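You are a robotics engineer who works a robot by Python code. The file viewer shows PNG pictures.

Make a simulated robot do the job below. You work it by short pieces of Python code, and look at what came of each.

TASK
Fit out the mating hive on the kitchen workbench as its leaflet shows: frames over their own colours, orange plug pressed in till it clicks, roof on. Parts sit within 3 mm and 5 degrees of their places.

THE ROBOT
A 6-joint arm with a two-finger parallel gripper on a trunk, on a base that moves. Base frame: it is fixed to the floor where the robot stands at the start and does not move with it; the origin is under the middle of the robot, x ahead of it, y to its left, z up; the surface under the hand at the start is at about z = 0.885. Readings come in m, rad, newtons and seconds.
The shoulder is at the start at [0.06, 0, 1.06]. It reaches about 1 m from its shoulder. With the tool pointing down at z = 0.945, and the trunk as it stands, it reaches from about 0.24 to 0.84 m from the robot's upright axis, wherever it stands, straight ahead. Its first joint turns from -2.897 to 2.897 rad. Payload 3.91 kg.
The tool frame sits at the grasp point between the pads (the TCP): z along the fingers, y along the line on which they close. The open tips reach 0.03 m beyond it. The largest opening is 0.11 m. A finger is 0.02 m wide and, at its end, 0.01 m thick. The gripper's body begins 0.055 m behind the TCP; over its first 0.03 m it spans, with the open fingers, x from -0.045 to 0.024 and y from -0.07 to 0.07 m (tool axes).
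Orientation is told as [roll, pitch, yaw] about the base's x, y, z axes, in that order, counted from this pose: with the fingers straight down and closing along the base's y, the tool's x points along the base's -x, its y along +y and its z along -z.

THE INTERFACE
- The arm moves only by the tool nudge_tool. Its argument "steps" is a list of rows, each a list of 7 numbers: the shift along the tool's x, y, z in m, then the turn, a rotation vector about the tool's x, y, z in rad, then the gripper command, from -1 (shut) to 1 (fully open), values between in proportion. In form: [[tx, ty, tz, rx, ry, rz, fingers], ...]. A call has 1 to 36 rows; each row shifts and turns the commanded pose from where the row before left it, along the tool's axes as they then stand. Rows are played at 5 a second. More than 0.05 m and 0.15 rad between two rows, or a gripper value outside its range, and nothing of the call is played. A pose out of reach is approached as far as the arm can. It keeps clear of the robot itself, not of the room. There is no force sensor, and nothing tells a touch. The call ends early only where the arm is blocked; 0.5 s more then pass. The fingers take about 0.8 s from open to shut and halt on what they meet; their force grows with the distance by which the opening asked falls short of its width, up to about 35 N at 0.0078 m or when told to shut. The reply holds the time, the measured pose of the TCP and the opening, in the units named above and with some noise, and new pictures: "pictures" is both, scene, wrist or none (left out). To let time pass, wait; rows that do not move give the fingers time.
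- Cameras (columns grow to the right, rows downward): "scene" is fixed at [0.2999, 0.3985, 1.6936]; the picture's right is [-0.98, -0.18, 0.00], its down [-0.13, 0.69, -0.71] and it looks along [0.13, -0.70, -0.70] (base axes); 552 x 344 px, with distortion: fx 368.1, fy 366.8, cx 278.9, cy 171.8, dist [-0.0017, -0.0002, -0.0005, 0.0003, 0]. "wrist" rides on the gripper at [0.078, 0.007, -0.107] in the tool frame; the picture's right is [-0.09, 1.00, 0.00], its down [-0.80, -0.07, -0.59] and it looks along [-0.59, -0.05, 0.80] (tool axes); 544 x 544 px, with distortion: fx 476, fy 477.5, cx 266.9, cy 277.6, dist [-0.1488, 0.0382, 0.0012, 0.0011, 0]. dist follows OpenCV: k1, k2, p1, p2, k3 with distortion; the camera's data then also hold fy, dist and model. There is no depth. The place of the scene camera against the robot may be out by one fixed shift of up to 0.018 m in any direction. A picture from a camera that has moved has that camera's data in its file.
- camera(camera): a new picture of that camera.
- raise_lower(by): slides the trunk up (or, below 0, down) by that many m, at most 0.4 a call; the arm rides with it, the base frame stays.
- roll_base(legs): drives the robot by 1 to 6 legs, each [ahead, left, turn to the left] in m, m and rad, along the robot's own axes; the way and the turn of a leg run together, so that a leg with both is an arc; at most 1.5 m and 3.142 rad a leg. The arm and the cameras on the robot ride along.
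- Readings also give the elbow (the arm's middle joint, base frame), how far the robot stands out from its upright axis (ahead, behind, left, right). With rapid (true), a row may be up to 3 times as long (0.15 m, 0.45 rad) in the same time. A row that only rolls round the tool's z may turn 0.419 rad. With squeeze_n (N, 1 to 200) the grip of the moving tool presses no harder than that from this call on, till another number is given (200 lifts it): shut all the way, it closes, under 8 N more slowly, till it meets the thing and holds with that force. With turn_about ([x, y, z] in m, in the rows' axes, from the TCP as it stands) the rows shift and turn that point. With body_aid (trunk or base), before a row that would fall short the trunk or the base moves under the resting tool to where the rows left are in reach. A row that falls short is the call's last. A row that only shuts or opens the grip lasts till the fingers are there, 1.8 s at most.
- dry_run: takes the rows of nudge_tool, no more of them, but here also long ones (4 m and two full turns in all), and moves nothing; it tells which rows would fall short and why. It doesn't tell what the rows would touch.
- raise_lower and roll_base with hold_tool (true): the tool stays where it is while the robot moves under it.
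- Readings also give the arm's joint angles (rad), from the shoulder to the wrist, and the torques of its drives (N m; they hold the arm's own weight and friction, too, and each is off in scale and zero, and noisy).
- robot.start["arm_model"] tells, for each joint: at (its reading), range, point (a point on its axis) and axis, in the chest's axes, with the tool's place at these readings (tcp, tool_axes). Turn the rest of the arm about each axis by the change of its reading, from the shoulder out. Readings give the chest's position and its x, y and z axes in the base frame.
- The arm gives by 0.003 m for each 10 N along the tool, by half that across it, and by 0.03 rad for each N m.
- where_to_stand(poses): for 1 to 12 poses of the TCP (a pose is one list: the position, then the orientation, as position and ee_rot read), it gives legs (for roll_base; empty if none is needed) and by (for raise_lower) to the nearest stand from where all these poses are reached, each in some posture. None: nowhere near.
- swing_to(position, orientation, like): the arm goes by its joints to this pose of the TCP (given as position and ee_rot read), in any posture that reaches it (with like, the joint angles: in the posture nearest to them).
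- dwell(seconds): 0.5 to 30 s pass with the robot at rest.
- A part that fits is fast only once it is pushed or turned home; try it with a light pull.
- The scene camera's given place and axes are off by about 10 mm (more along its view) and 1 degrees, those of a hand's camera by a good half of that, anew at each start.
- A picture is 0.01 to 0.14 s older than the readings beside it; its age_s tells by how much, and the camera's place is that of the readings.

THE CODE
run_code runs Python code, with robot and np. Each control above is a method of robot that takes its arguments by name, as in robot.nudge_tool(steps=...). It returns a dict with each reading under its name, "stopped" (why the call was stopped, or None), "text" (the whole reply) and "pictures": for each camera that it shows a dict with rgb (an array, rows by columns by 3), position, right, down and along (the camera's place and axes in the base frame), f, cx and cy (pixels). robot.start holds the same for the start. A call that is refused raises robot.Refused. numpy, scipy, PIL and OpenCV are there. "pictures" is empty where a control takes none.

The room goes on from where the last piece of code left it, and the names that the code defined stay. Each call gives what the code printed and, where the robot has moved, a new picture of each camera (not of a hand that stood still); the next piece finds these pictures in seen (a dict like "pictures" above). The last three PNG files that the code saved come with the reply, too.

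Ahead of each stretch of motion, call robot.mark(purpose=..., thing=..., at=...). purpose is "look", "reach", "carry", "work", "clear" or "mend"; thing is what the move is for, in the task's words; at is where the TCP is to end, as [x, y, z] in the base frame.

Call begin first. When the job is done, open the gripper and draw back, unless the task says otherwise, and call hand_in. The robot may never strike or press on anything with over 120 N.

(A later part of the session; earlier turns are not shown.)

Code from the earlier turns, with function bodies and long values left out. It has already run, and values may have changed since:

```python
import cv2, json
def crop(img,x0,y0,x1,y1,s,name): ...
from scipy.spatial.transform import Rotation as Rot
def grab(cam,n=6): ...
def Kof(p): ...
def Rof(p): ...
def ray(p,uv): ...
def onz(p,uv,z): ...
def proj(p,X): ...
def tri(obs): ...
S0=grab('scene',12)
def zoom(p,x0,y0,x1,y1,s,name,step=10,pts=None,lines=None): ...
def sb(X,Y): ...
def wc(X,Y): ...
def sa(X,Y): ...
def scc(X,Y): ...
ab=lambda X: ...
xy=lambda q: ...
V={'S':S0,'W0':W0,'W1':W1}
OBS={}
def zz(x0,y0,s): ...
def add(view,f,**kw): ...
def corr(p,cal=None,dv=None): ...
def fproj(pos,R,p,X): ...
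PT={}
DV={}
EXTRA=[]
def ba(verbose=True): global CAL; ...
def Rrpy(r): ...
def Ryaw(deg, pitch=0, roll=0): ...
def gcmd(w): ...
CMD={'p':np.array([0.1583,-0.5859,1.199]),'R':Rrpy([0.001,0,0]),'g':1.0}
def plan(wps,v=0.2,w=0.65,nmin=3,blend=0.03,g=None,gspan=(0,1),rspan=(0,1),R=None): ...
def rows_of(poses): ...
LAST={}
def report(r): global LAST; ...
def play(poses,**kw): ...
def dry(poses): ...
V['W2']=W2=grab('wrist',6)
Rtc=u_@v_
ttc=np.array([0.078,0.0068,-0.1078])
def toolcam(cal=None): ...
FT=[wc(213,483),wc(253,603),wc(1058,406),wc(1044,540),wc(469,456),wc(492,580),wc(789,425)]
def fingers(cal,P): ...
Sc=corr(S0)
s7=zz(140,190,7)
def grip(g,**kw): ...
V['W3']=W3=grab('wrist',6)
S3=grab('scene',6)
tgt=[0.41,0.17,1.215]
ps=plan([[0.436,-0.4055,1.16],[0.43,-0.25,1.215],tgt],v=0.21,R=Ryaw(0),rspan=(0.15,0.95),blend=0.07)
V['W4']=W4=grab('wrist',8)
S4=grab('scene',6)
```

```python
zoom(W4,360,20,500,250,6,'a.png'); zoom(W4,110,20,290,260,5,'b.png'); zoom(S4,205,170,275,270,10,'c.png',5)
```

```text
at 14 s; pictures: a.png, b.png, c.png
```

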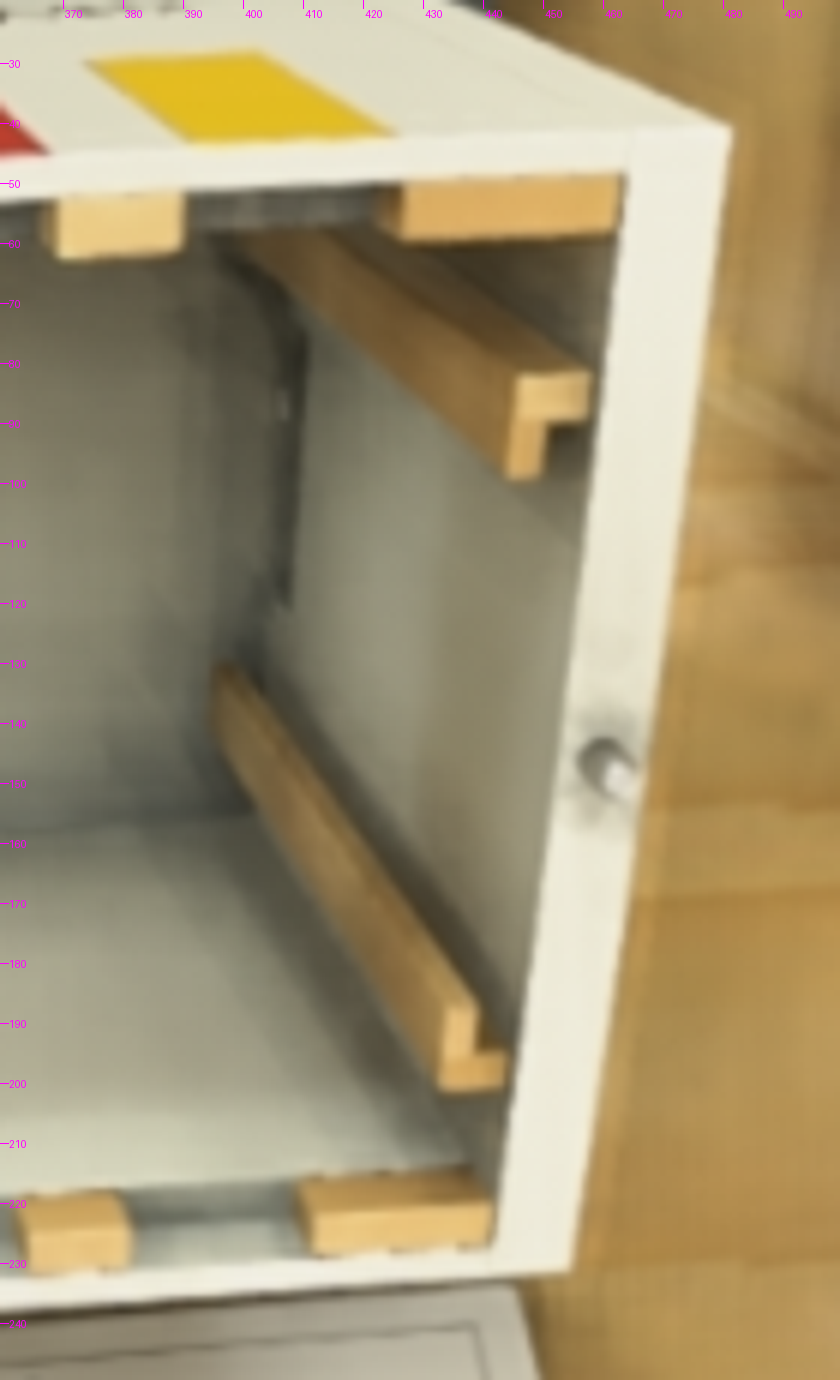

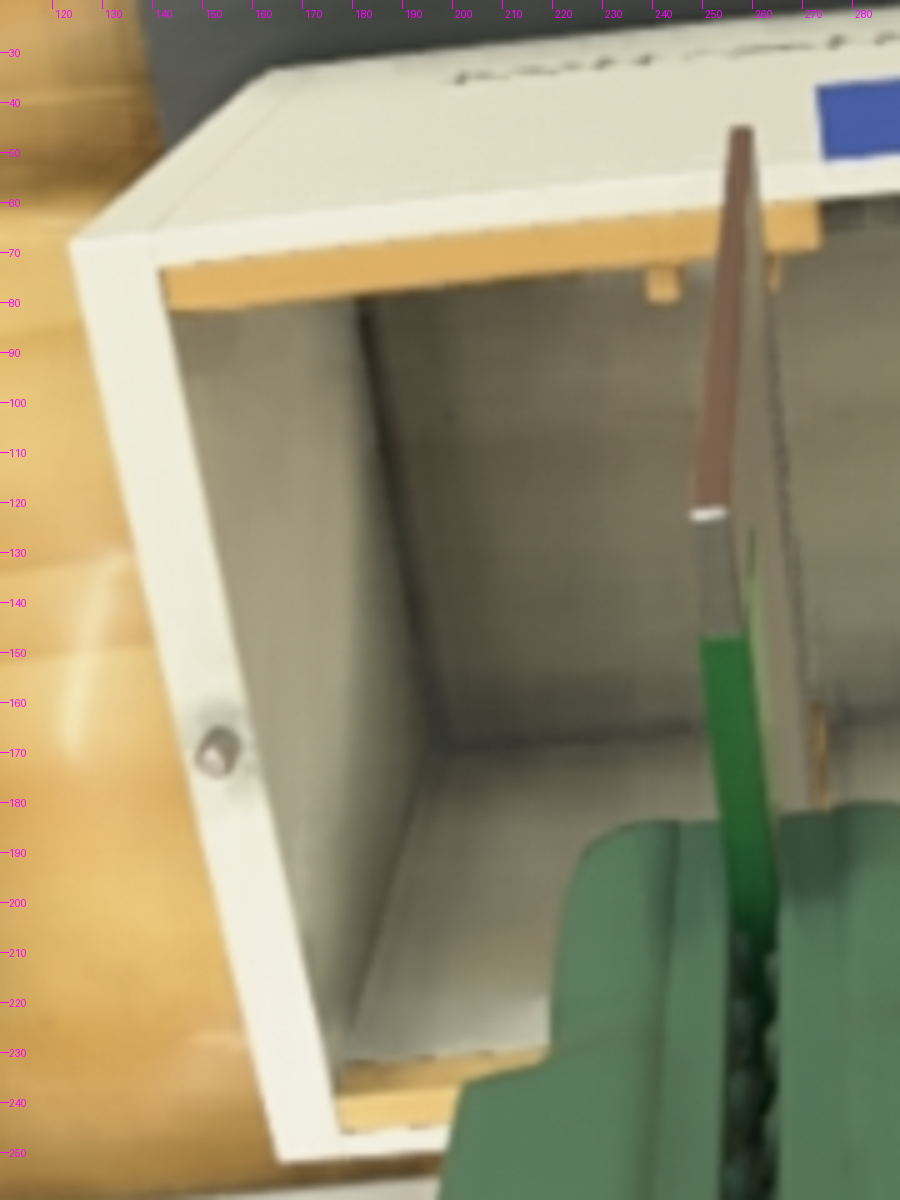

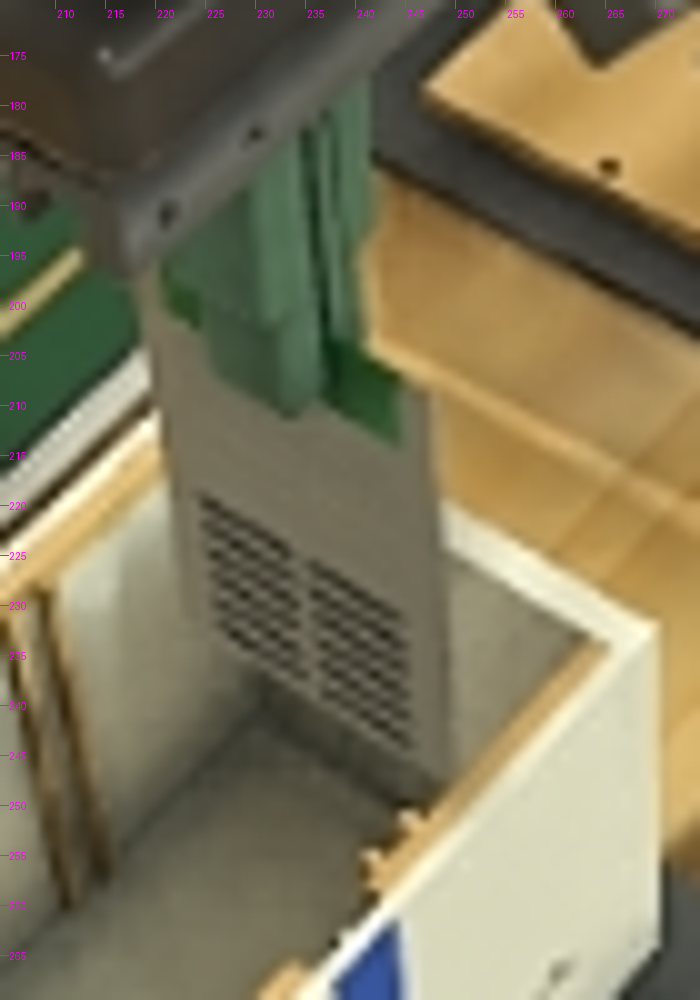

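```python
a6=zz(360,20,6); b5=zz(110,20,5); s14=zz(150,255,14)
add('W4',a6,hNP=(733,128),hFP=(571,1271),pinP=(603,762),yel1=(84,62),yel2=(262,51),yel3=(400,133),yel4=(188,142),rN=(518,375),rF=(438,1090))
add('W4',b5,hNM=(67,242),hFM=(279,1163),pinM=(220,748),hbNM=(272,69))
add('W4',wc,dog=(97,175),hbNP=(1008,32),pin_p=(27,551),cov1=(96,670),leafM=(164,642),blu1=(655,89),blu2=(727,84))
add('S',s7,hFP=(113,560),hFM=(603,110),hNM=(917,298),hNP=(445,815),pinP=(285,668),pinM=(741,215),hbNP=(500,1010),hbNM=(918,520),dog=(1064,294),yel1=(594,760),yel2=(548,812),yel3=(526,729),yel4=(577,677),blu1=(741,593),blu2=(701,638))
add('S',s14,rN=(668,490),rF=(312,218))
OBS['rN'].pop('S');OBS['rF'].pop('S')
ba(False)
for k in PT:
    if 'W4' in OBS[k]: print(k,ab(PT[k]))
c4=corr(W4,dv=DV['W4'])
for z in (1.005,1.01,1.015,1.02):
    print(z,'N',ab(onz(c4,[a6(518,375),a6(590,371),a6(586,420),a6(546,423),a6(541,477),a6(506,479)],z))[:,:2].tolist().__repr__() if 0 else np.round(ab(onz(c4,[a6(518,375),a6(590,371),a6(586,420),a6(546,423),a6(541,477),a6(506,479)],z))[:,:2],4).tolist())
    print('   F',np.round(ab(onz(c4,[a6(438,1090),a6(503,1088),a6(507,1053),a6(473,1054),a6(478,1005),a6(446,1006)],z))[:,:2],4).tolist())
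zr=np.mean([PT[k][2] for k in('hNP','hFP','hNM','hFM')]);print(zr)
print('inner',ab(onz(c4,[a6(627,172),a6(494,1245),b5(158,268),b5(340,1134)],zr)))
print('outer',ab(onz(c4,[a6(733,128),a6(571,1271),b5(67,242),b5(279,1163)],zr)))
tc=toolcam()
for z in (0.017,0.018,0.019): print('top',onz(tc,b5(709,515),z),'bot',onz(tc,b5(741,127),z+0.12))
```

```text
CAL [ 0.0006  0.0041  0.0067  0.      0.0023  0.0053 -0.0044  0.014  -0.0031  0.0073 -0.0107 -0.0044] 
sd  [0.0021 0.002  0.0016 0.0004 0.0007 0.0008 0.0036 0.0031 0.003  0.0032 0.0037 0.004 ]
S rms 0.29 dv [ 0.  0. -0. -0. -0.  0.] [('ex_top_p', [0.4, -1.6])]
W0 rms 0.23 dv [-0.0003 -0.0002 -0.0004  0.0001 -0.0001  0.0001] []
W1 rms 0.36 dv [ 0.0001 -0.0001  0.0003  0.0001 -0.      0.0005] [('rail_m', [1.6, -0.8])]
W2 rms 0.29 dv [ 0.0001 -0.0003 -0.0002 -0.0001  0.0002 -0.0008] []
W4 rms 0.05 dv [-0.0001  0.0001  0.0001 -0.0001 -0.      0.    ] []
pin_p [ 0.5491 -0.1032  0.9093]
cov1 [ 0.6149 -0.0961  0.908 ]
hNP [0.3898 0.3033 1.0274]
hFP [0.523  0.3031 1.026 ]
pinP [0.4566 0.2979 1.0267]
yel1 [0.3893 0.2497 0.9712]
yel2 [0.3891 0.2701 0.9721]
yel3 [0.3897 0.2706 1.0238]
yel4 [0.3898 0.2497 1.0217]
hNM [0.3882 0.0891 1.0266]
hFM [0.5221 0.0877 1.0243]
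pinM [0.4577 0.0922 1.0199]
hbNM [0.3878 0.091  0.8955]
dog [ 0.4083 -0.035   0.8743]
hbNP [0.3894 0.304  0.895 ]
blu1 [0.3888 0.1801 0.9705]
blu2 [0.3888 0.2006 0.9725]
1.005 N [[0.4194, 0.2917], [0.4193, 0.2999], [0.4248, 0.3], [0.4249, 0.2954], [0.431, 0.2955], [0.431, 0.2914]]
   F [[0.508, 0.291], [0.5084, 0.2994], [0.5034, 0.2994], [0.5033, 0.295], [0.4965, 0.2949], [0.4963, 0.2908]]
1.01 N [[0.4181, 0.2899], [0.418, 0.2979], [0.4234, 0.2981], [0.4235, 0.2935], [0.4295, 0.2936], [0.4295, 0.2896]]
   F [[0.5053, 0.2892], [0.5056, 0.2975], [0.5008, 0.2974], [0.5006, 0.2931], [0.494, 0.293], [0.4938, 0.289]]
1.015 N [[0.4168, 0.2881], [0.4167, 0.296], [0.422, 0.2961], [0.4221, 0.2917], [0.428, 0.2917], [0.428, 0.2878]]
   F [[0.5026, 0.2874], [0.5029, 0.2956], [0.4981, 0.2955], [0.498, 0.2912], [0.4914, 0.2911], [0.4913, 0.2872]]
1.02 N [[0.4154, 0.2862], [0.4154, 0.294], [0.4205, 0.2942], [0.4207, 0.2898], [0.4265, 0.2898], [0.4265, 0.286]]
   F [[0.4998, 0.2856], [0.5002, 0.2936], [0.4955, 0.2936], [0.4953, 0.2894], [0.4889, 0.2893], [0.4887, 0.2854]]
1.026082572374888
inner [[0.3939 0.2934 1.0261]
 [0.5184 0.2927 1.0261]
 [0.3927 0.0993 1.0261]
 [0.5168 0.0983 1.0261]]
outer [[0.3901 0.3039 1.0261]
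 [0.5229 0.303  1.0261]
 [0.3883 0.089  1.0261]
 [0.5209 0.0882 1.0261]]
top [ 0.0334 -0.0003  0.017 ] bot [0.0325 0.0002 0.137 ]
top [ 0.0331 -0.0004  0.018 ] bot [0.0323 0.0001 0.138 ]
top [ 0.0328 -0.0005  0.019 ] bot [0.0321 0.0001 0.139 ]
at 14 s; pictures: none, as the robot has not moved
```

```python
def meas(r=None,p=None):
    """TCP pose from the readings, averaged with the pose that the wrist picture carries"""
    r=r or LAST; Rm=Rrpy(r['ee_rot']); pm=np.array(r['position'])
    if p is not None:
        R2=Rof(p)@Rtc.T; Rm=Rot.from_matrix([Rm,R2]).mean().as_matrix(); pm=(pm+p['position']-R2@ttc)/2
    return pm,Rm
def resync(p=None):
    CMD['p'],CMD['R']=meas(LAST,p)
resync(W4)
HY=-0.45
tgt=[0.4548,0.2908,1.175]
robot.mark(purpose='carry',thing='entrance slide (leaflet step 2)',at=xy(tgt).tolist())
ps=plan([[0.4548,0.2908,1.205],tgt],v=0.14,R=Ryaw(HY),blend=0.03)
r=play(ps)
V['W5']=W5=grab('wrist',8); S5=grab('scene',6)
pm,Rm=meas(r,W5); print(ab(pm), 'bottom',ab(pm+Rm@[-0.0027,0,0.138]))
zoom(W5,200,0,320,200,6,'a.png'); zoom(W5,0,0,544,380,2.4,'b.png',20); zoom(S5,150,235,230,320,11,'c.png',5)
```

```text
t 16.8 stopped None tcp(ab) [0.4551 0.2881 1.1752] err mm [ 0.3026 -2.7454  0.2   ] rot err [-0.008  -0.0019 -0.0056] w 0.0012
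  q [-0.574, 0.658, 0.0, 0.915, -0.005, 1.574, 1.037] tau [0.63, -23.19, 1.1, -9.44, -1.16, 0.04, -0.09] trunk [-0.475, 0.065]
[0.4556 0.2887 1.1747] bottom [0.4585 0.2876 1.0367]
at 17 s; pictures: scene, wrist, a.png, b.png, c.png
```

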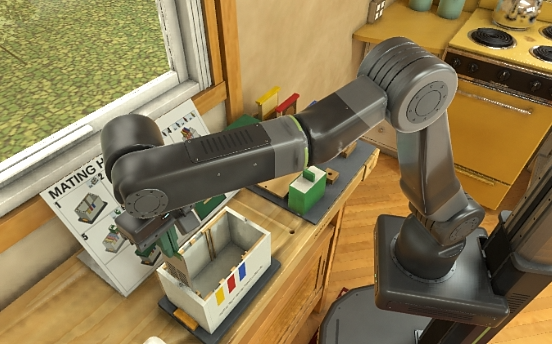

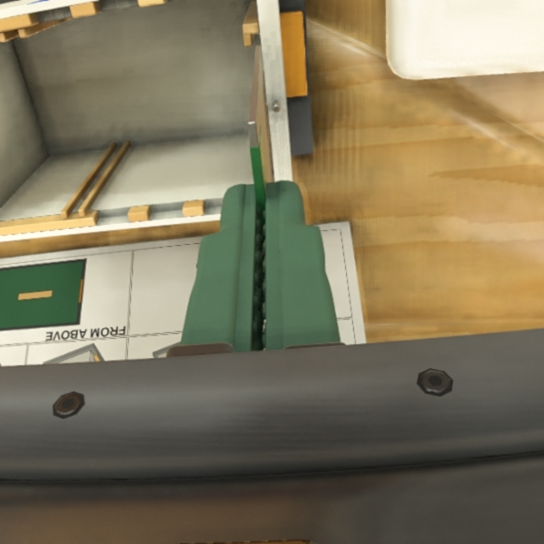

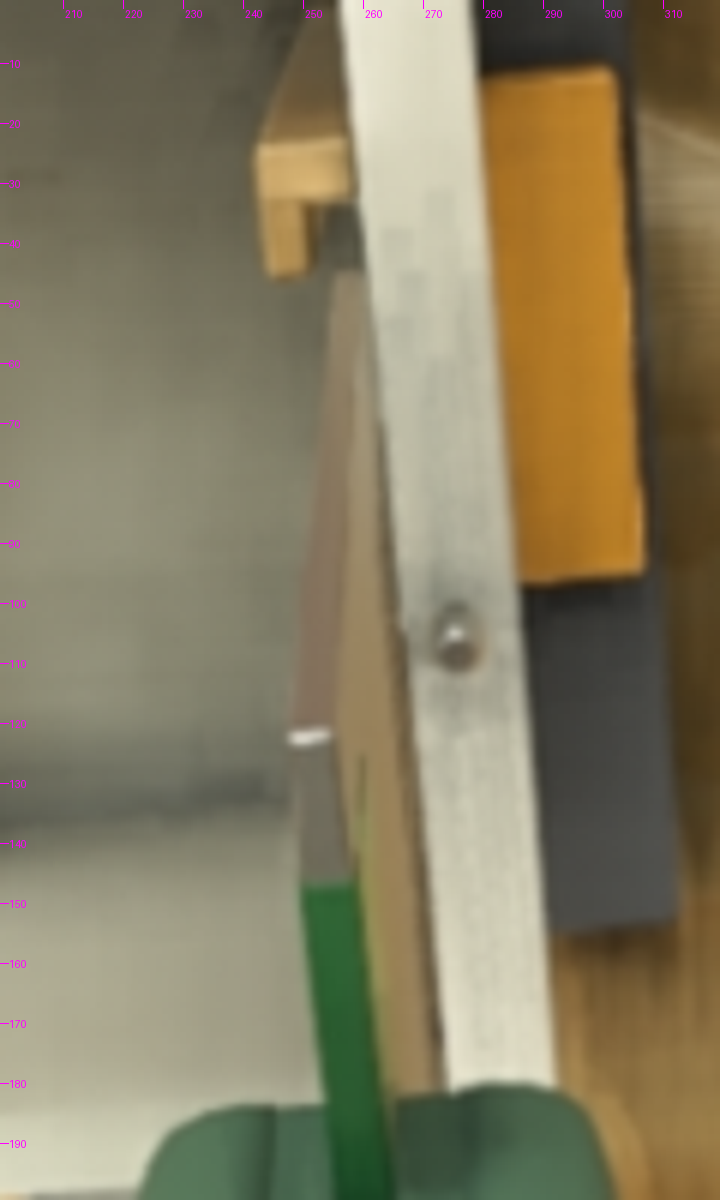

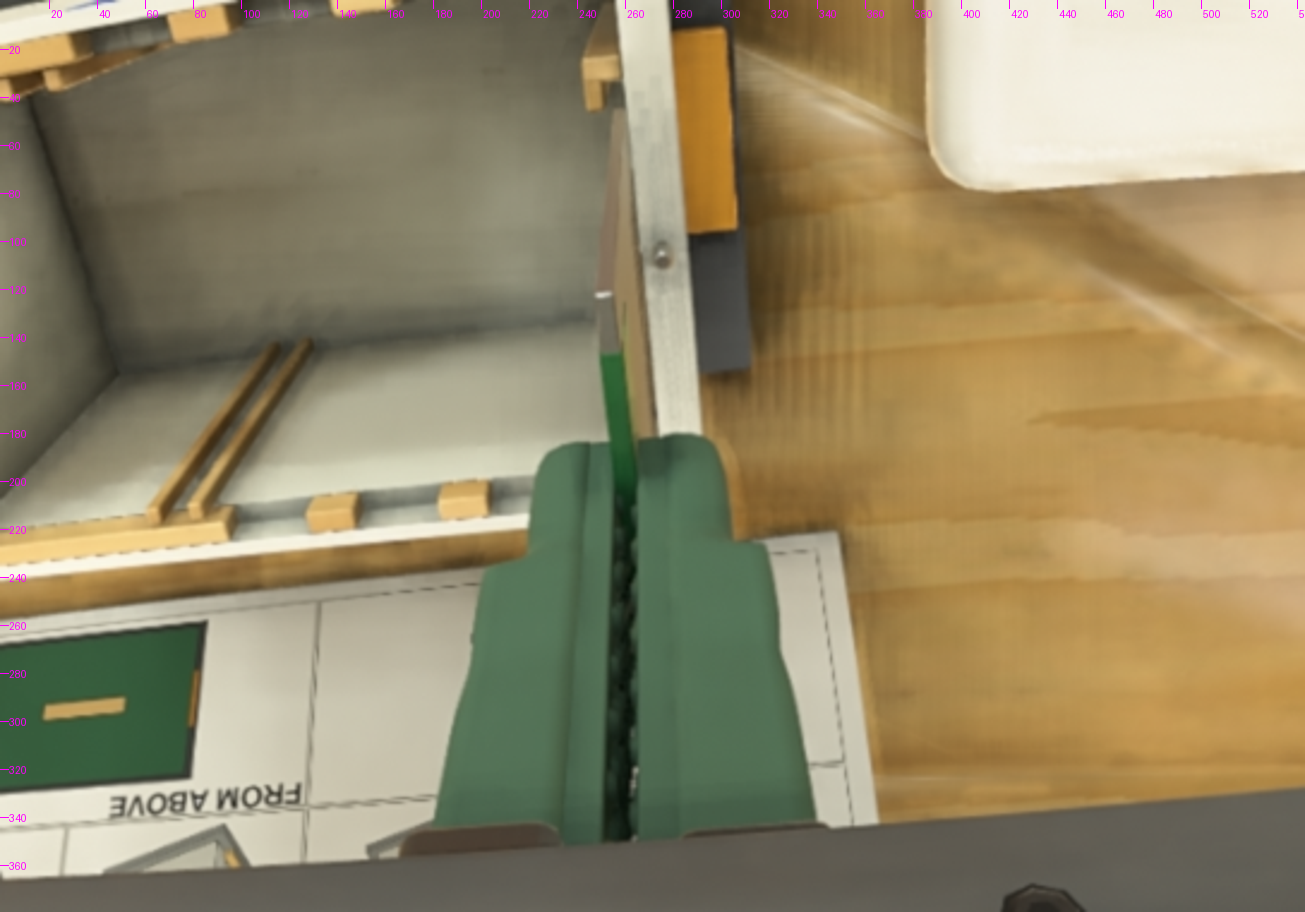

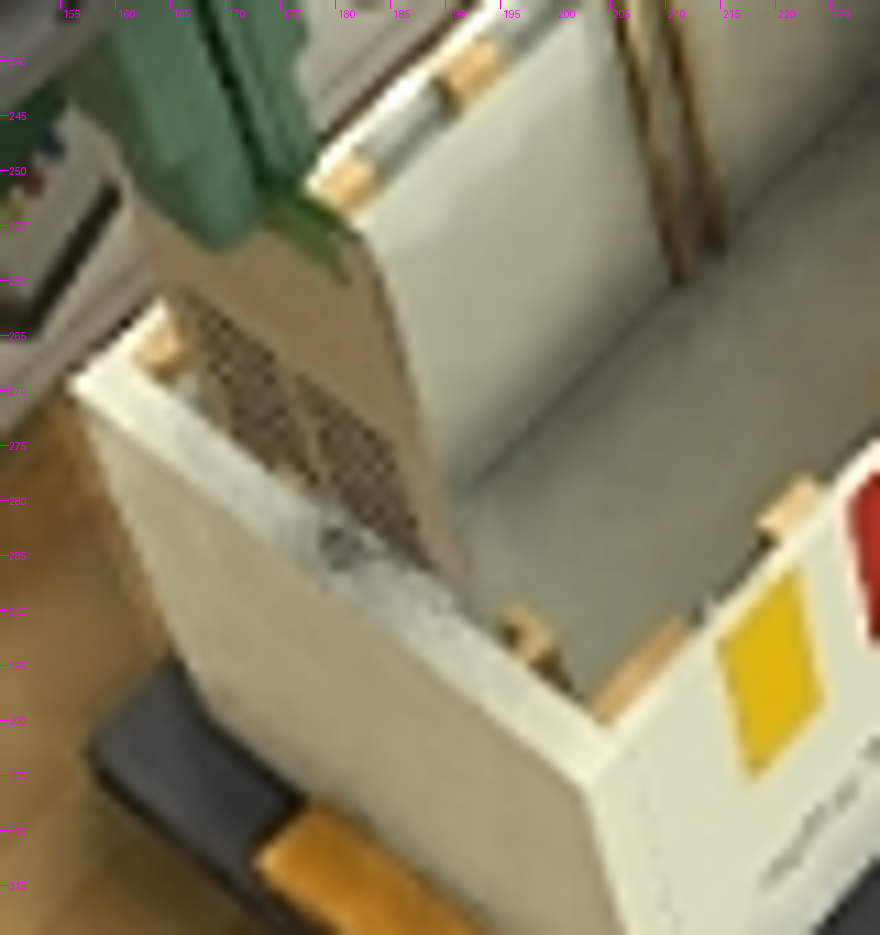

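```python
r=robot.dwell(seconds=0.5); report(r)
W5b=grab('wrist',6)
def shift(p,q,box):
    x0,y0,x1,y1=box;g=lambda t:cv2.cvtColor(t['rgb'],cv2.COLOR_RGB2GRAY)[y0:y1,x0:x1].astype(np.float32)
    M=np.eye(2,3,dtype=np.float32); _,M=cv2.findTransformECC(g(p),g(q),M,cv2.MOTION_TRANSLATION); return M[:,2]
print('image shift',shift(W5,W5b,(0,0,240,180)),shift(W5,W5b,(265,0,500,180)))
print(ab(W5b['position']-W5['position']))
a6b=zz(200,0,6)
add('W5',a6b,rN=(255,147),pinP=(457,640),rN2=(267,279),rN3=(311,276))
add('W4',a6,rN2=(506,479),rN3=(541,477))
add('W5',wc,leafP=(837,532),lg1=(207,621),lg2=(191,778),blkF2=(491,515),blkF1=(360,528),blkF2m=(442,519))
add('W4',wc,leafP=(1071,562),blkF1=(802,563))
add('W4',a6,blkF2=(133,1268),blkF2m=(29,1273))
ba(False)
for k in PT:
    if 'W5' in OBS[k]: print(k,ab(PT[k]))
zoom(W5,0,120,240,250,5,'a.png')
```

```text
t 17.3 stopped None tcp(ab) [0.4556 0.2883 1.175 ] err mm [ 0.7531 -2.5286  0.    ] rot err [-0.008  -0.0019 -0.0056] w 0.0012
  q [-0.574, 0.66, 0.0, 0.913, -0.005, 1.574, 1.037] tau [0.46, -22.62, 1.13, -9.85, -1.19, 0.03, -0.09] trunk [-0.475, 0.065]
image shift [-0.5326 -0.6607] [-0.3116 -0.4093]
[ 0.0004  0.0003 -0.0002]
CAL [-0.0001  0.0021  0.0078  0.0004  0.0023  0.0053 -0.0035  0.0152 -0.0011  0.0067 -0.0111  0.0011] 
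sd  [0.0021 0.0019 0.0014 0.0004 0.0007 0.0008 0.0036 0.0031 0.0028 0.0031 0.0037 0.0029]
S rms 0.30 dv [ 0.  0. -0. -0. -0.  0.] [('ex_top_p', [0.4, -1.6])]
W0 rms 0.24 dv [-0.0003 -0.0001 -0.0004  0.0003 -0.0002  0.    ] [('dvhole', [1.0, 0.4])]
W1 rms 0.36 dv [ 0.0004  0.0001  0.0005 -0.0001  0.0001  0.0005] [('rail_m', [1.7, -0.8])]
W2 rms 0.29 dv [-0.     -0.0003 -0.0003 -0.0001  0.0002 -0.0007] []
W4 rms 0.09 dv [-0.001   0.0001 -0.0003  0.     -0.0007 -0.0001] []
W5 rms 0.12 dv [ 0.0004  0.      0.0003 -0.0001  0.0006  0.0002] []
pinP [0.4564 0.2952 1.0302]
rN [0.4147 0.2827 1.0266]
rN2 [0.4252 0.2824 1.027 ]
rN3 [0.4253 0.286  1.0271]
leafP [0.615  0.3513 0.8864]
blkF2 [0.5169 0.2461 1.0286]
blkF1 [0.5177 0.2116 1.0268]
blkF2m [0.5167 0.2336 1.0284]
at 17 s; pictures: scene, wrist, a.png
```

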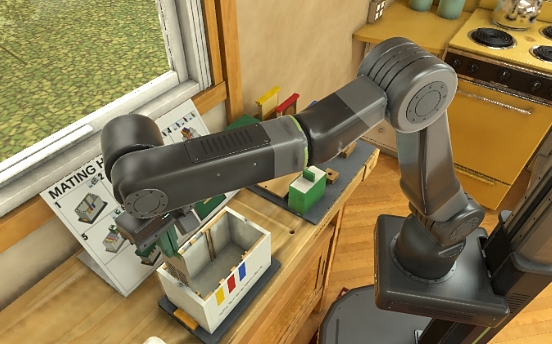

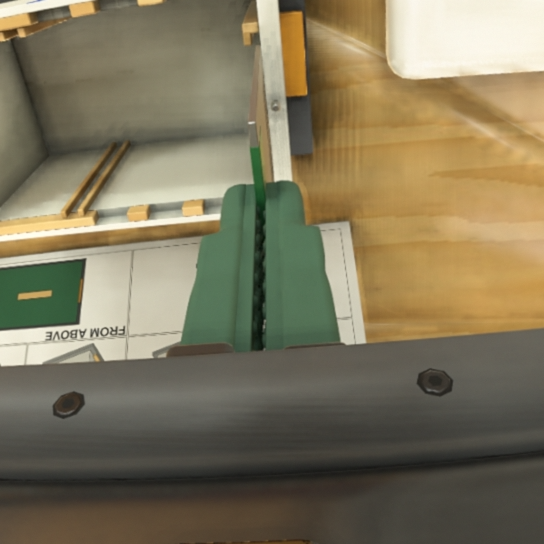

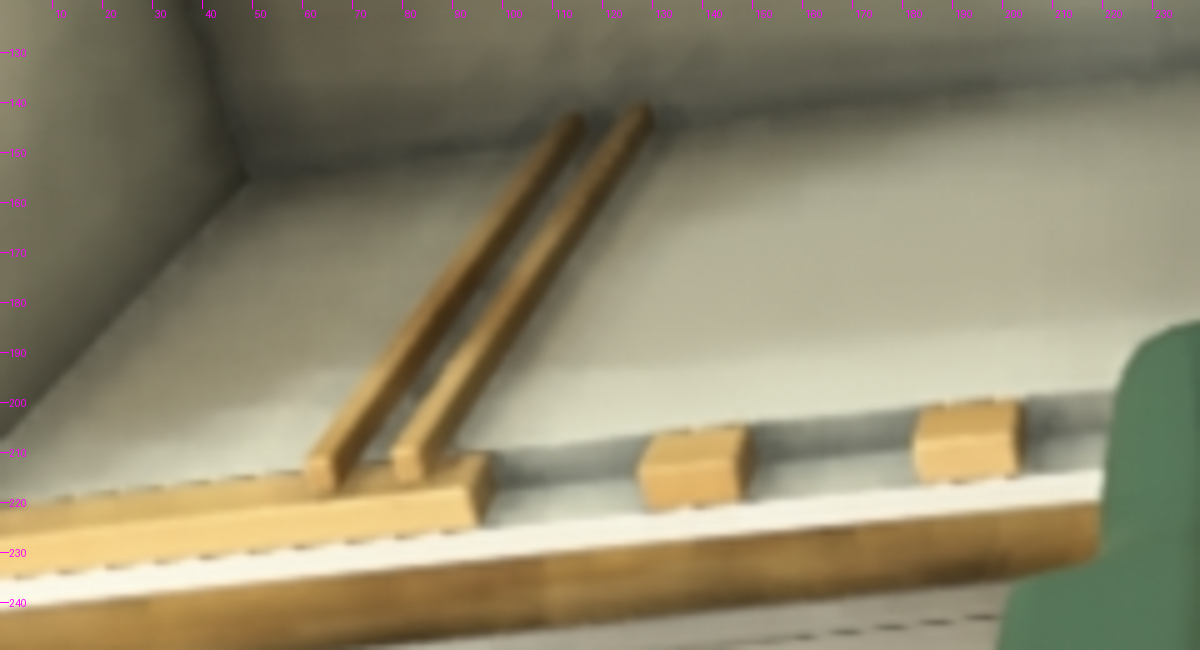

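```python
c5=corr(W5,dv=DV['W5']);c4=corr(W4,dv=DV['W4'])
zr=np.mean([PT[k][2] for k in('hNP','hFP','hNM','hFM')]);print('rim',zr,[ab(PT[k]) for k in('hNP','hFP','hNM','hFM')])
def tcp_of(c):
    t=toolcam();R=Rof(c)@Rof(t).T;return c['position']-R@t['position'],R
p5,R5=tcp_of(c5);print(ab(p5),ab(R5[:,2]),ab(R5[:,0]))
tc=toolcam();bn=onz(tc,a6b(345,271),0.138);print(bn,onz(tc,a6b(310,738),0.018))
print('slide near',ab(p5+R5@bn),'far',ab(p5+R5@(bn-[0.07,0,0])))
print('wall inner',ab(onz(c5,[a6b(341,0),a6b(359,200),a6b(404,640),a6b(448,1085)],zr)))
zl=PT['rN3'][2]
print('railN',ab(onz(c5,[a6b(304,201),a6b(311,276),a6b(352,198)],zl)))
print('railN4',ab(onz(c4,[a6(546,423),a6(541,477),a6(586,420)],zl)))
print('railF4',ab(onz(c4,[a6(473,1054),a6(478,1005),a6(507,1053)],zl)))
```

```text
rim 1.0295375752178757 [array([0.3902, 0.301 , 1.0303]), array([0.522 , 0.3005, 1.029 ]), array([0.388 , 0.0893, 1.0304]), array([0.5201, 0.0876, 1.0285])]
[0.4558 0.29   1.1744] [ 0.0012 -0.0069 -1.    ] [-0.9999  0.0131 -0.0013]
[ 0.0322 -0.0002  0.138 ] [ 0.033  -0.0003  0.018 ]
slide near [0.4237 0.2892 1.0364] far [0.4937 0.2883 1.0365]
wall inner [[0.4041 0.2911 1.0295]
 [0.4194 0.2908 1.0295]
 [0.4562 0.2905 1.0295]
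 [0.4991 0.2901 1.0295]]
railN [[0.4193 0.2862 1.0271]
 [0.4254 0.286  1.0271]
 [0.4196 0.2901 1.0271]]
railN4 [[0.4196 0.286  1.0271]
 [0.4253 0.2861 1.0271]
 [0.4195 0.2903 1.0271]]
railF4 [[0.4925 0.2855 1.0271]
 [0.4862 0.2854 1.0271]
 [0.4927 0.2895 1.0271]]
at 17 s; pictures: none, as the robot has not moved
```

```python
def rel(d,rot=(0,0,0),v=0.05,nmin=3,g=None,**kw):
    return plan([ab(CMD['p'])+np.array(d)],v=v,nmin=nmin,R=Rot.from_rotvec(xy(rot)).as_matrix()@CMD['R'],g=g,**kw)
ps=rel([-0.0029,-0.002,-0.004],rot=(0.006,0.001,0.004))
robot.mark(purpose='carry',thing='entrance slide (leaflet step 2)',at=ps[-1][0].tolist())
r=play(ps)
W6=grab('wrist',6)
zoom(W6,200,0,320,200,6,'a.png')
c=corr(W6);p6,R6=tcp_of(c);print(ab(p6),ab(R6[:,2]),ab(R6[:,0]))
print('slide near',ab(p6+R6@bn),'far',ab(p6+R6@(bn-[0.07,0,0])))
print(shift(W5,W6,(236,10,256,55)),shift(W5,W6,(266,95,286,120)))
```

```text
t 18.2 stopped None tcp(ab) [0.4524 0.2864 1.1719] err mm [ 0.5394 -2.3601  0.9   ] rot err [-0.005  -0.004  -0.0016] w 0.0012
  q [-0.576, 0.646, 0.0, 0.942, -0.002, 1.548, 1.028] tau [0.73, -22.41, 1.23, -9.9, -1.14, 0.04, -0.06] trunk [-0.475, 0.065]
[0.4529 0.2882 1.1716] [ 0.0034  0.0001 -1.    ] [-1.      0.0025 -0.0034]
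slide near [0.4211 0.2881 1.0335] far [0.4911 0.288  1.0337]
[1.8032 6.6809] [0.6708 0.1157]
at 18 s; pictures: scene, wrist, a.png
```

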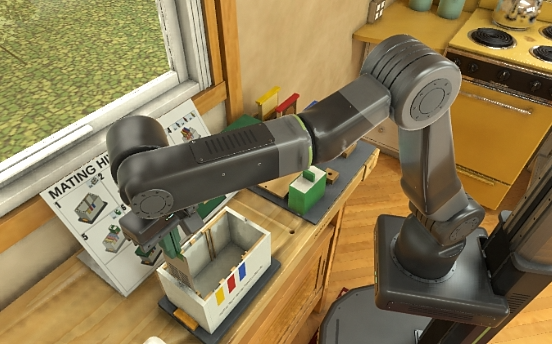

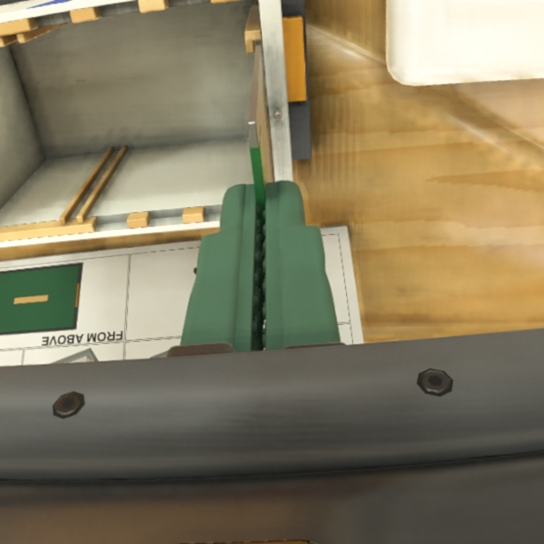

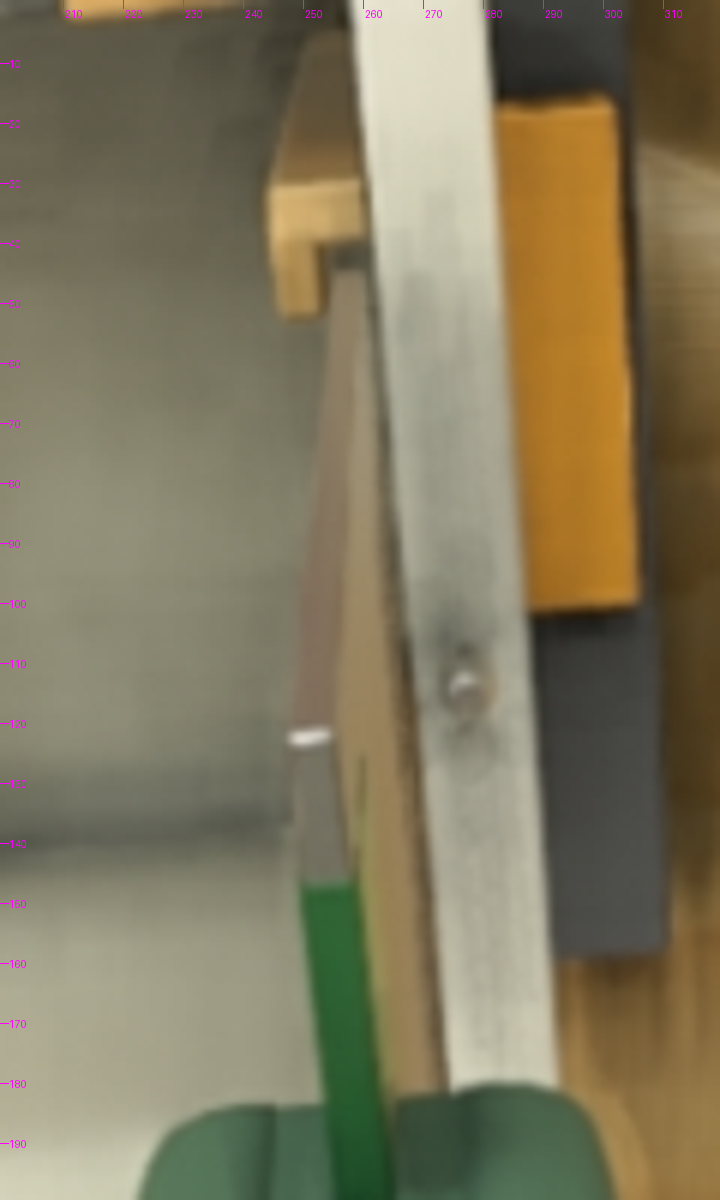

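```python
robot.mark(purpose='carry',thing='entrance slide (leaflet step 2)',at=(CMD['p']+[0,0,-0.103]).tolist())
r=play(rel([0,0,-0.016],v=0.03))
W7=grab('wrist',3)
sh=shift(W6,W7,(246,112,259,155));print(sh)
if np.abs(sh).max()<1.0:
    r=play(rel([0,0,-0.087],v=0.07))
W7=grab('wrist',6);S7=grab('scene',6)
zoom(W7,180,0,340,260,4,'a.png');zoom(S7,150,235,230,320,11,'b.png',5)
```

```text
t 19.5 stopped None tcp(ab) [0.4516 0.2888 1.1555] err mm [-0.2745  0.0227  0.5   ] rot err [-0.006  -0.004  -0.0016] w 0.0012
  q [-0.578, 0.656, 0.0, 0.972, -0.002, 1.511, 1.031] tau [0.93, -22.45, 1.17, -9.46, -1.14, -0.17, -0.11] trunk [-0.475, 0.065]
[0.1369 0.1483]
t 21.6 stopped None tcp(ab) [0.4525 0.2888 1.0701] err mm [0.6199 0.0092 2.1   ] rot err [-0.005  -0.004  -0.0016] w 0.0012
  q [-0.576, 0.714, 0.0, 1.122, -0.002, 1.302, 1.03] tau [-0.49, -22.19, 1.14, -7.45, -0.86, 0.28, -0.02] trunk [-0.475, 0.065]
at 22 s; pictures: scene, wrist, a.png, b.png
```

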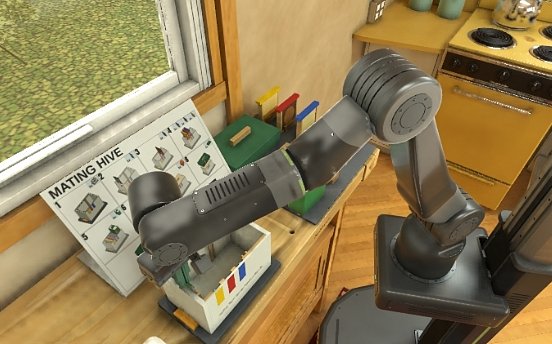

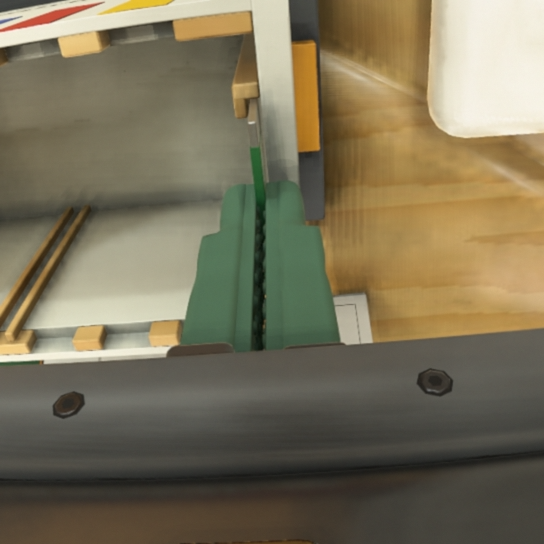

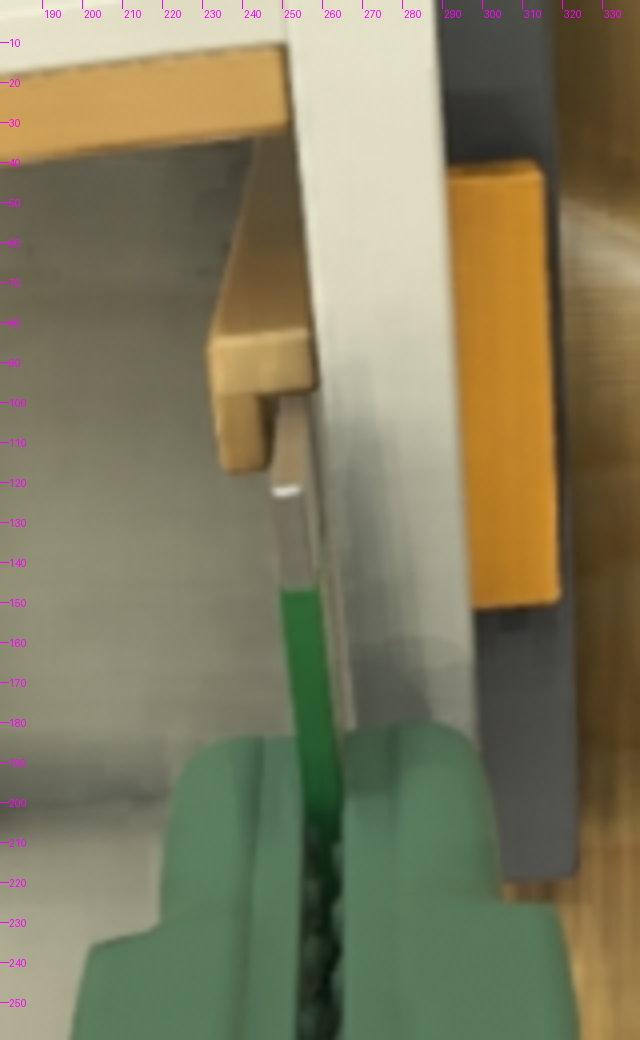

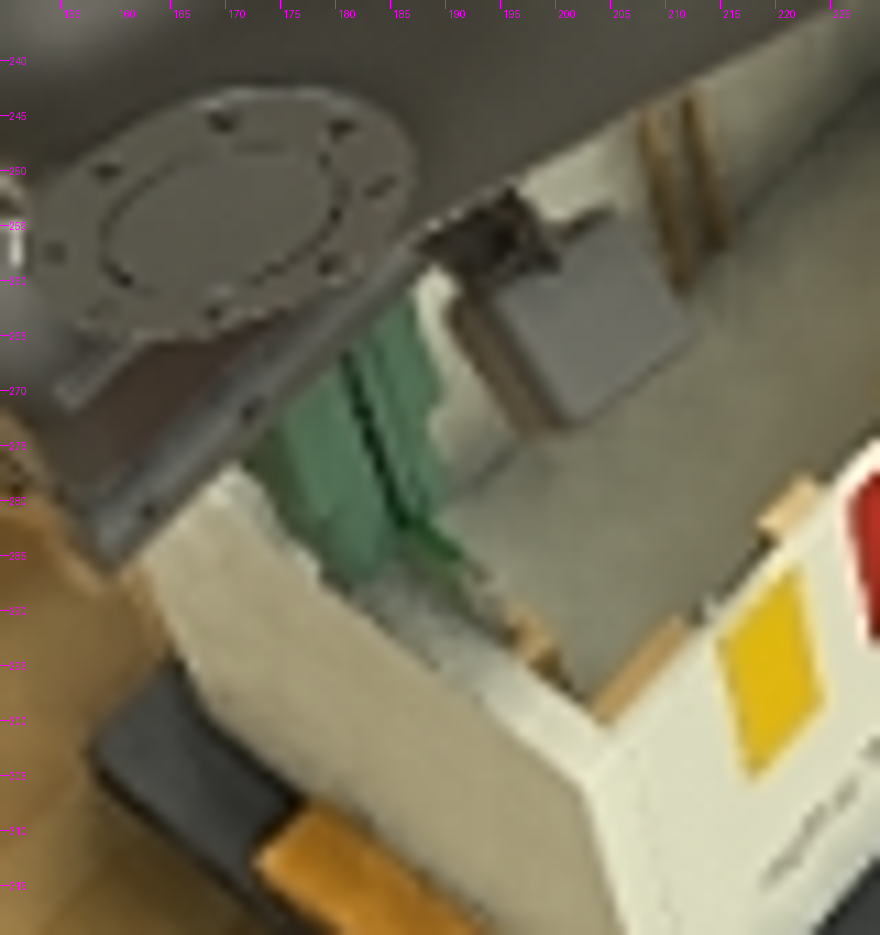

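```python
V['W7']=W7
robot.mark(purpose='clear',thing='entrance slide (leaflet step 2)',at=(CMD['p']+[0,0,0.04]).tolist())
ps=[(CMD['p'].copy(),CMD['R'].copy(),gcmd(0.035))]
CMD['g']=gcmd(0.035)
ps+=rel([0,0,0.04],v=0.1)
r=play(ps)
V['W8']=W8=grab('wrist',6);S8=grab('scene',6)
zoom(W8,170,0,350,300,4,'a.png');zoom(W8,0,0,544,380,2.4,'b.png',20);zoom(S8,150,235,230,320,11,'c.png',5)
```

```text
t 23.5 stopped None tcp(ab) [0.4525 0.2895 1.1083] err mm [0.63 0.68 0.3 ] rot err [-0.005  -0.004  -0.0016] w 0.0351
  q [-0.578, 0.684, 0.0, 1.056, -0.002, 1.396, 1.031] tau [0.06, -22.48, 1.27, -9.17, -1.15, 0.03, -0.03] trunk [-0.475, 0.065]
at 24 s; pictures: scene, wrist, a.png, b.png, c.png
```

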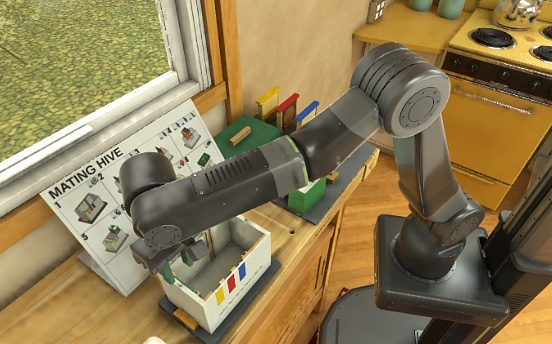

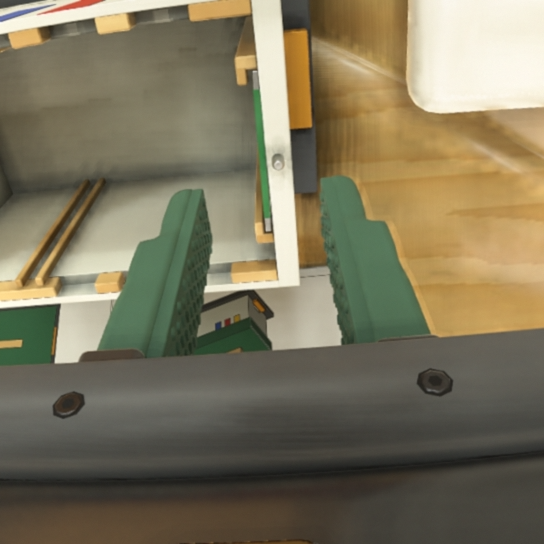

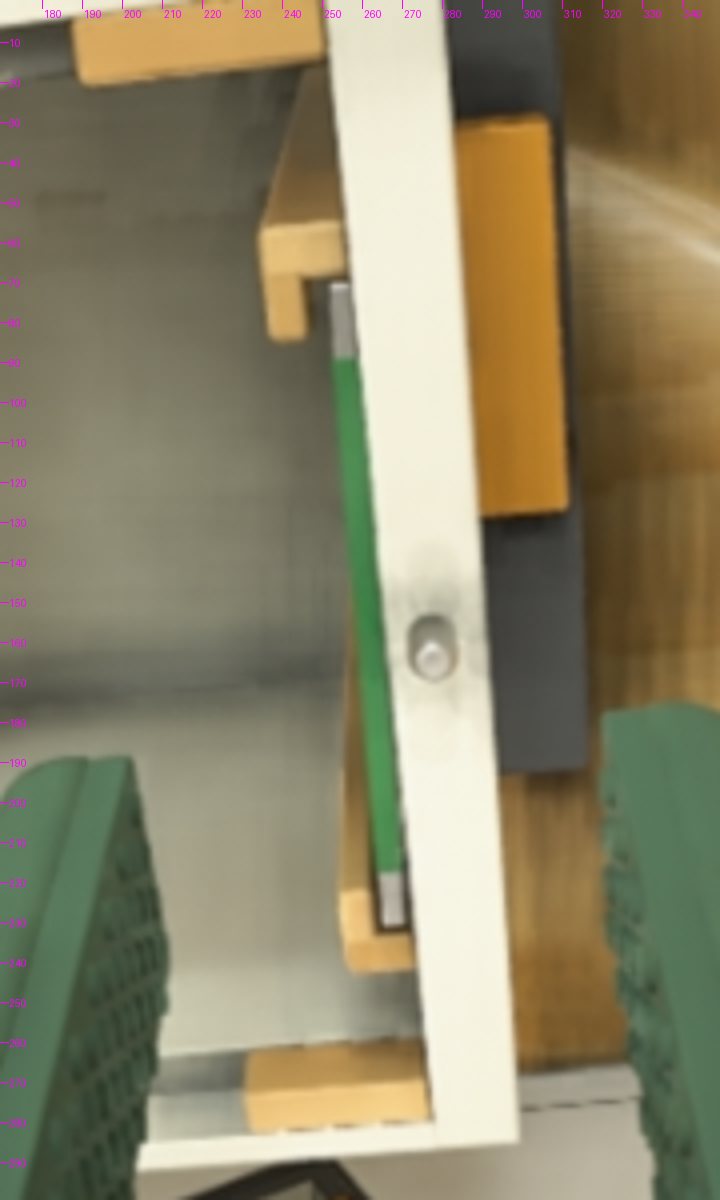

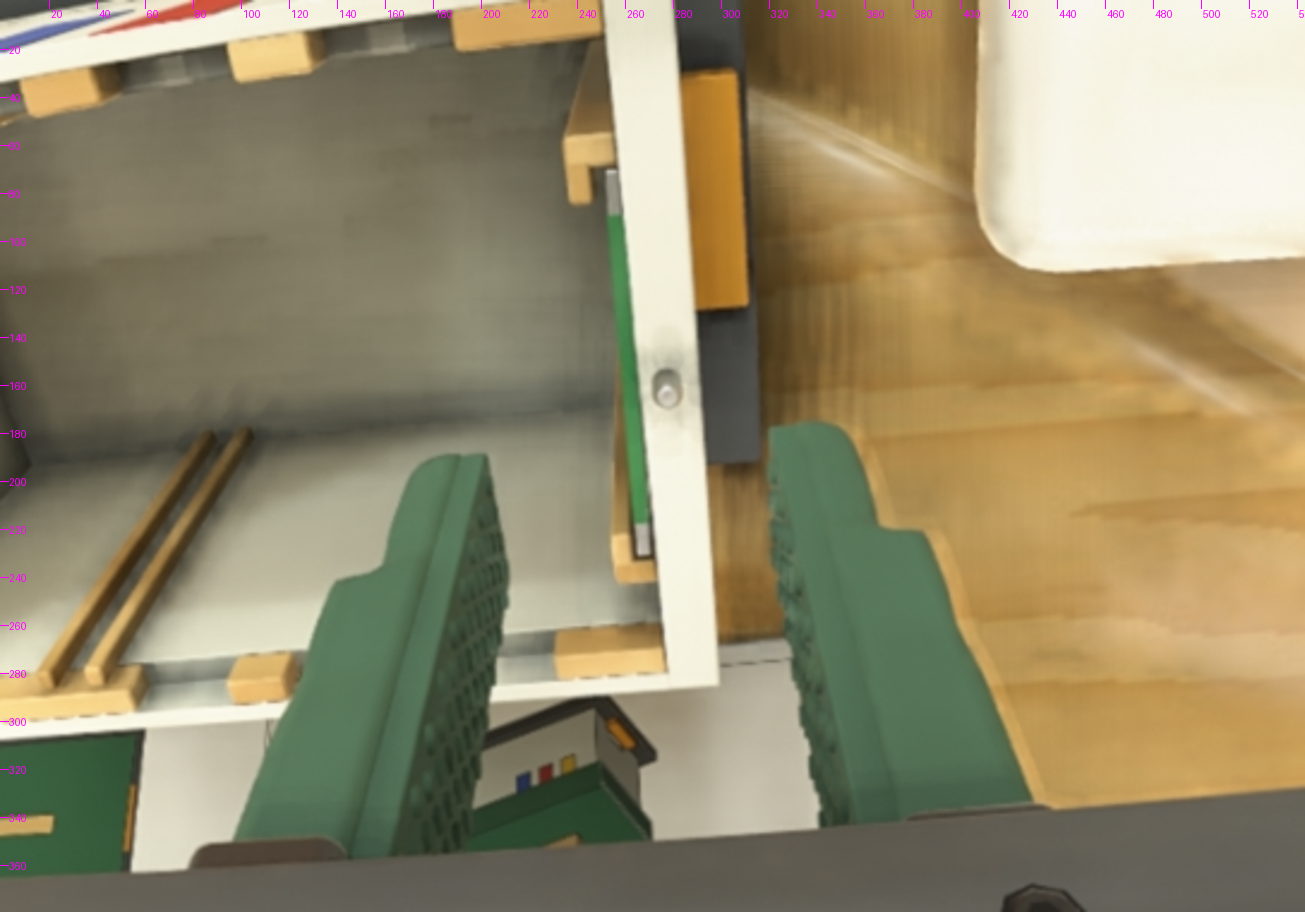

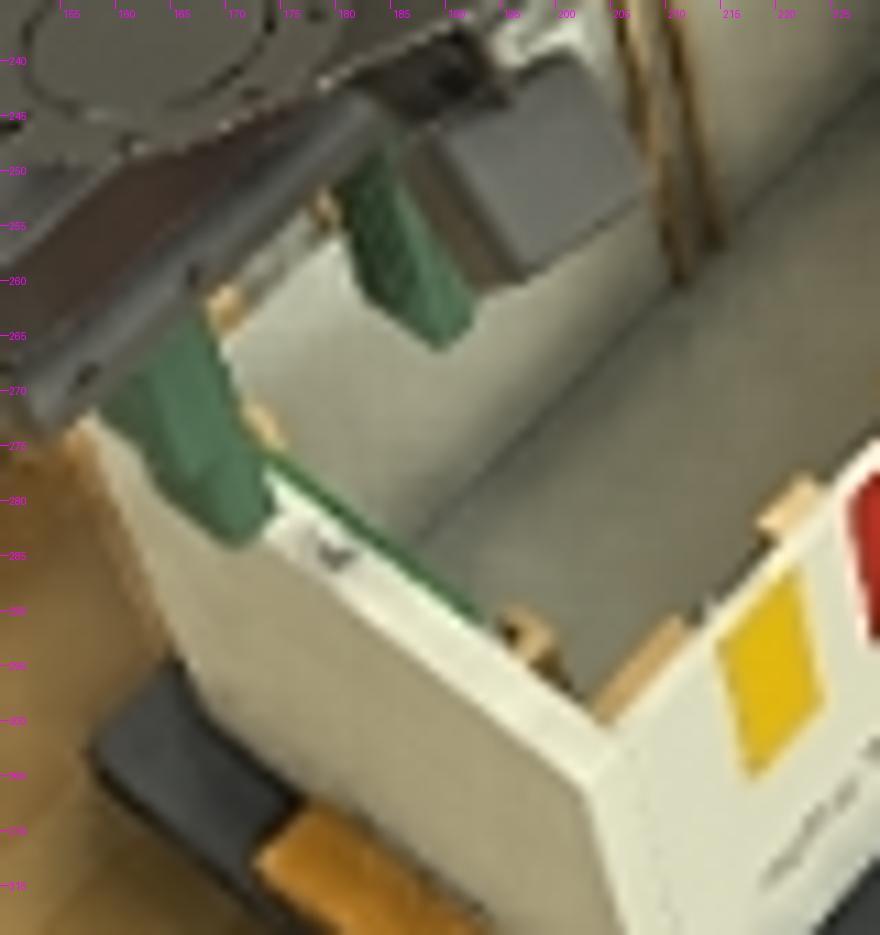

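```python
a4=zz(170,0,4); a5=zz(0,120,5); a47=zz(180,0,4)
add('W8',a4,rN=(260,228),rN2=(269,341),rN3=(308,339),rF=(347,973),hFP=(519,1142),pinP=(432,640),blkF3m=(249,1132),blkN3m=(83,86),landN=(551,117),landF=(568,511),iFP=(432,1121))
add('W4',a6,blkF3m=(313,1255),blkN3m=(401,241),iFP=(494,1245),blkN2=(182,254),blkN2m=(58,259))
add('W5',a6b,landN=(614,68),landF=(645,573))
add('W7',a47,rN=(208,339),rN2=(221,472),rN3=(267,470),landN=(541,165),landF=(560,601))
add('W5',a5,gF1=(321,474),gF2=(409,465),blkF0=(477,524),blkF1=(739,502),blkF1m=(647,511),blkF2m=(921,484),blkF2=(1019,476),gF1b=(566,114),gF2b=(637,103),floorFM=(248,177))
zoom(W8,0,160,140,320,7,'a.png');zoom(W8,0,0,200,70,6,'b.png');zoom(W5,0,0,180,60,7,'c.png')
```

```text
at 24 s; pictures: a.png, b.png, c.png
```

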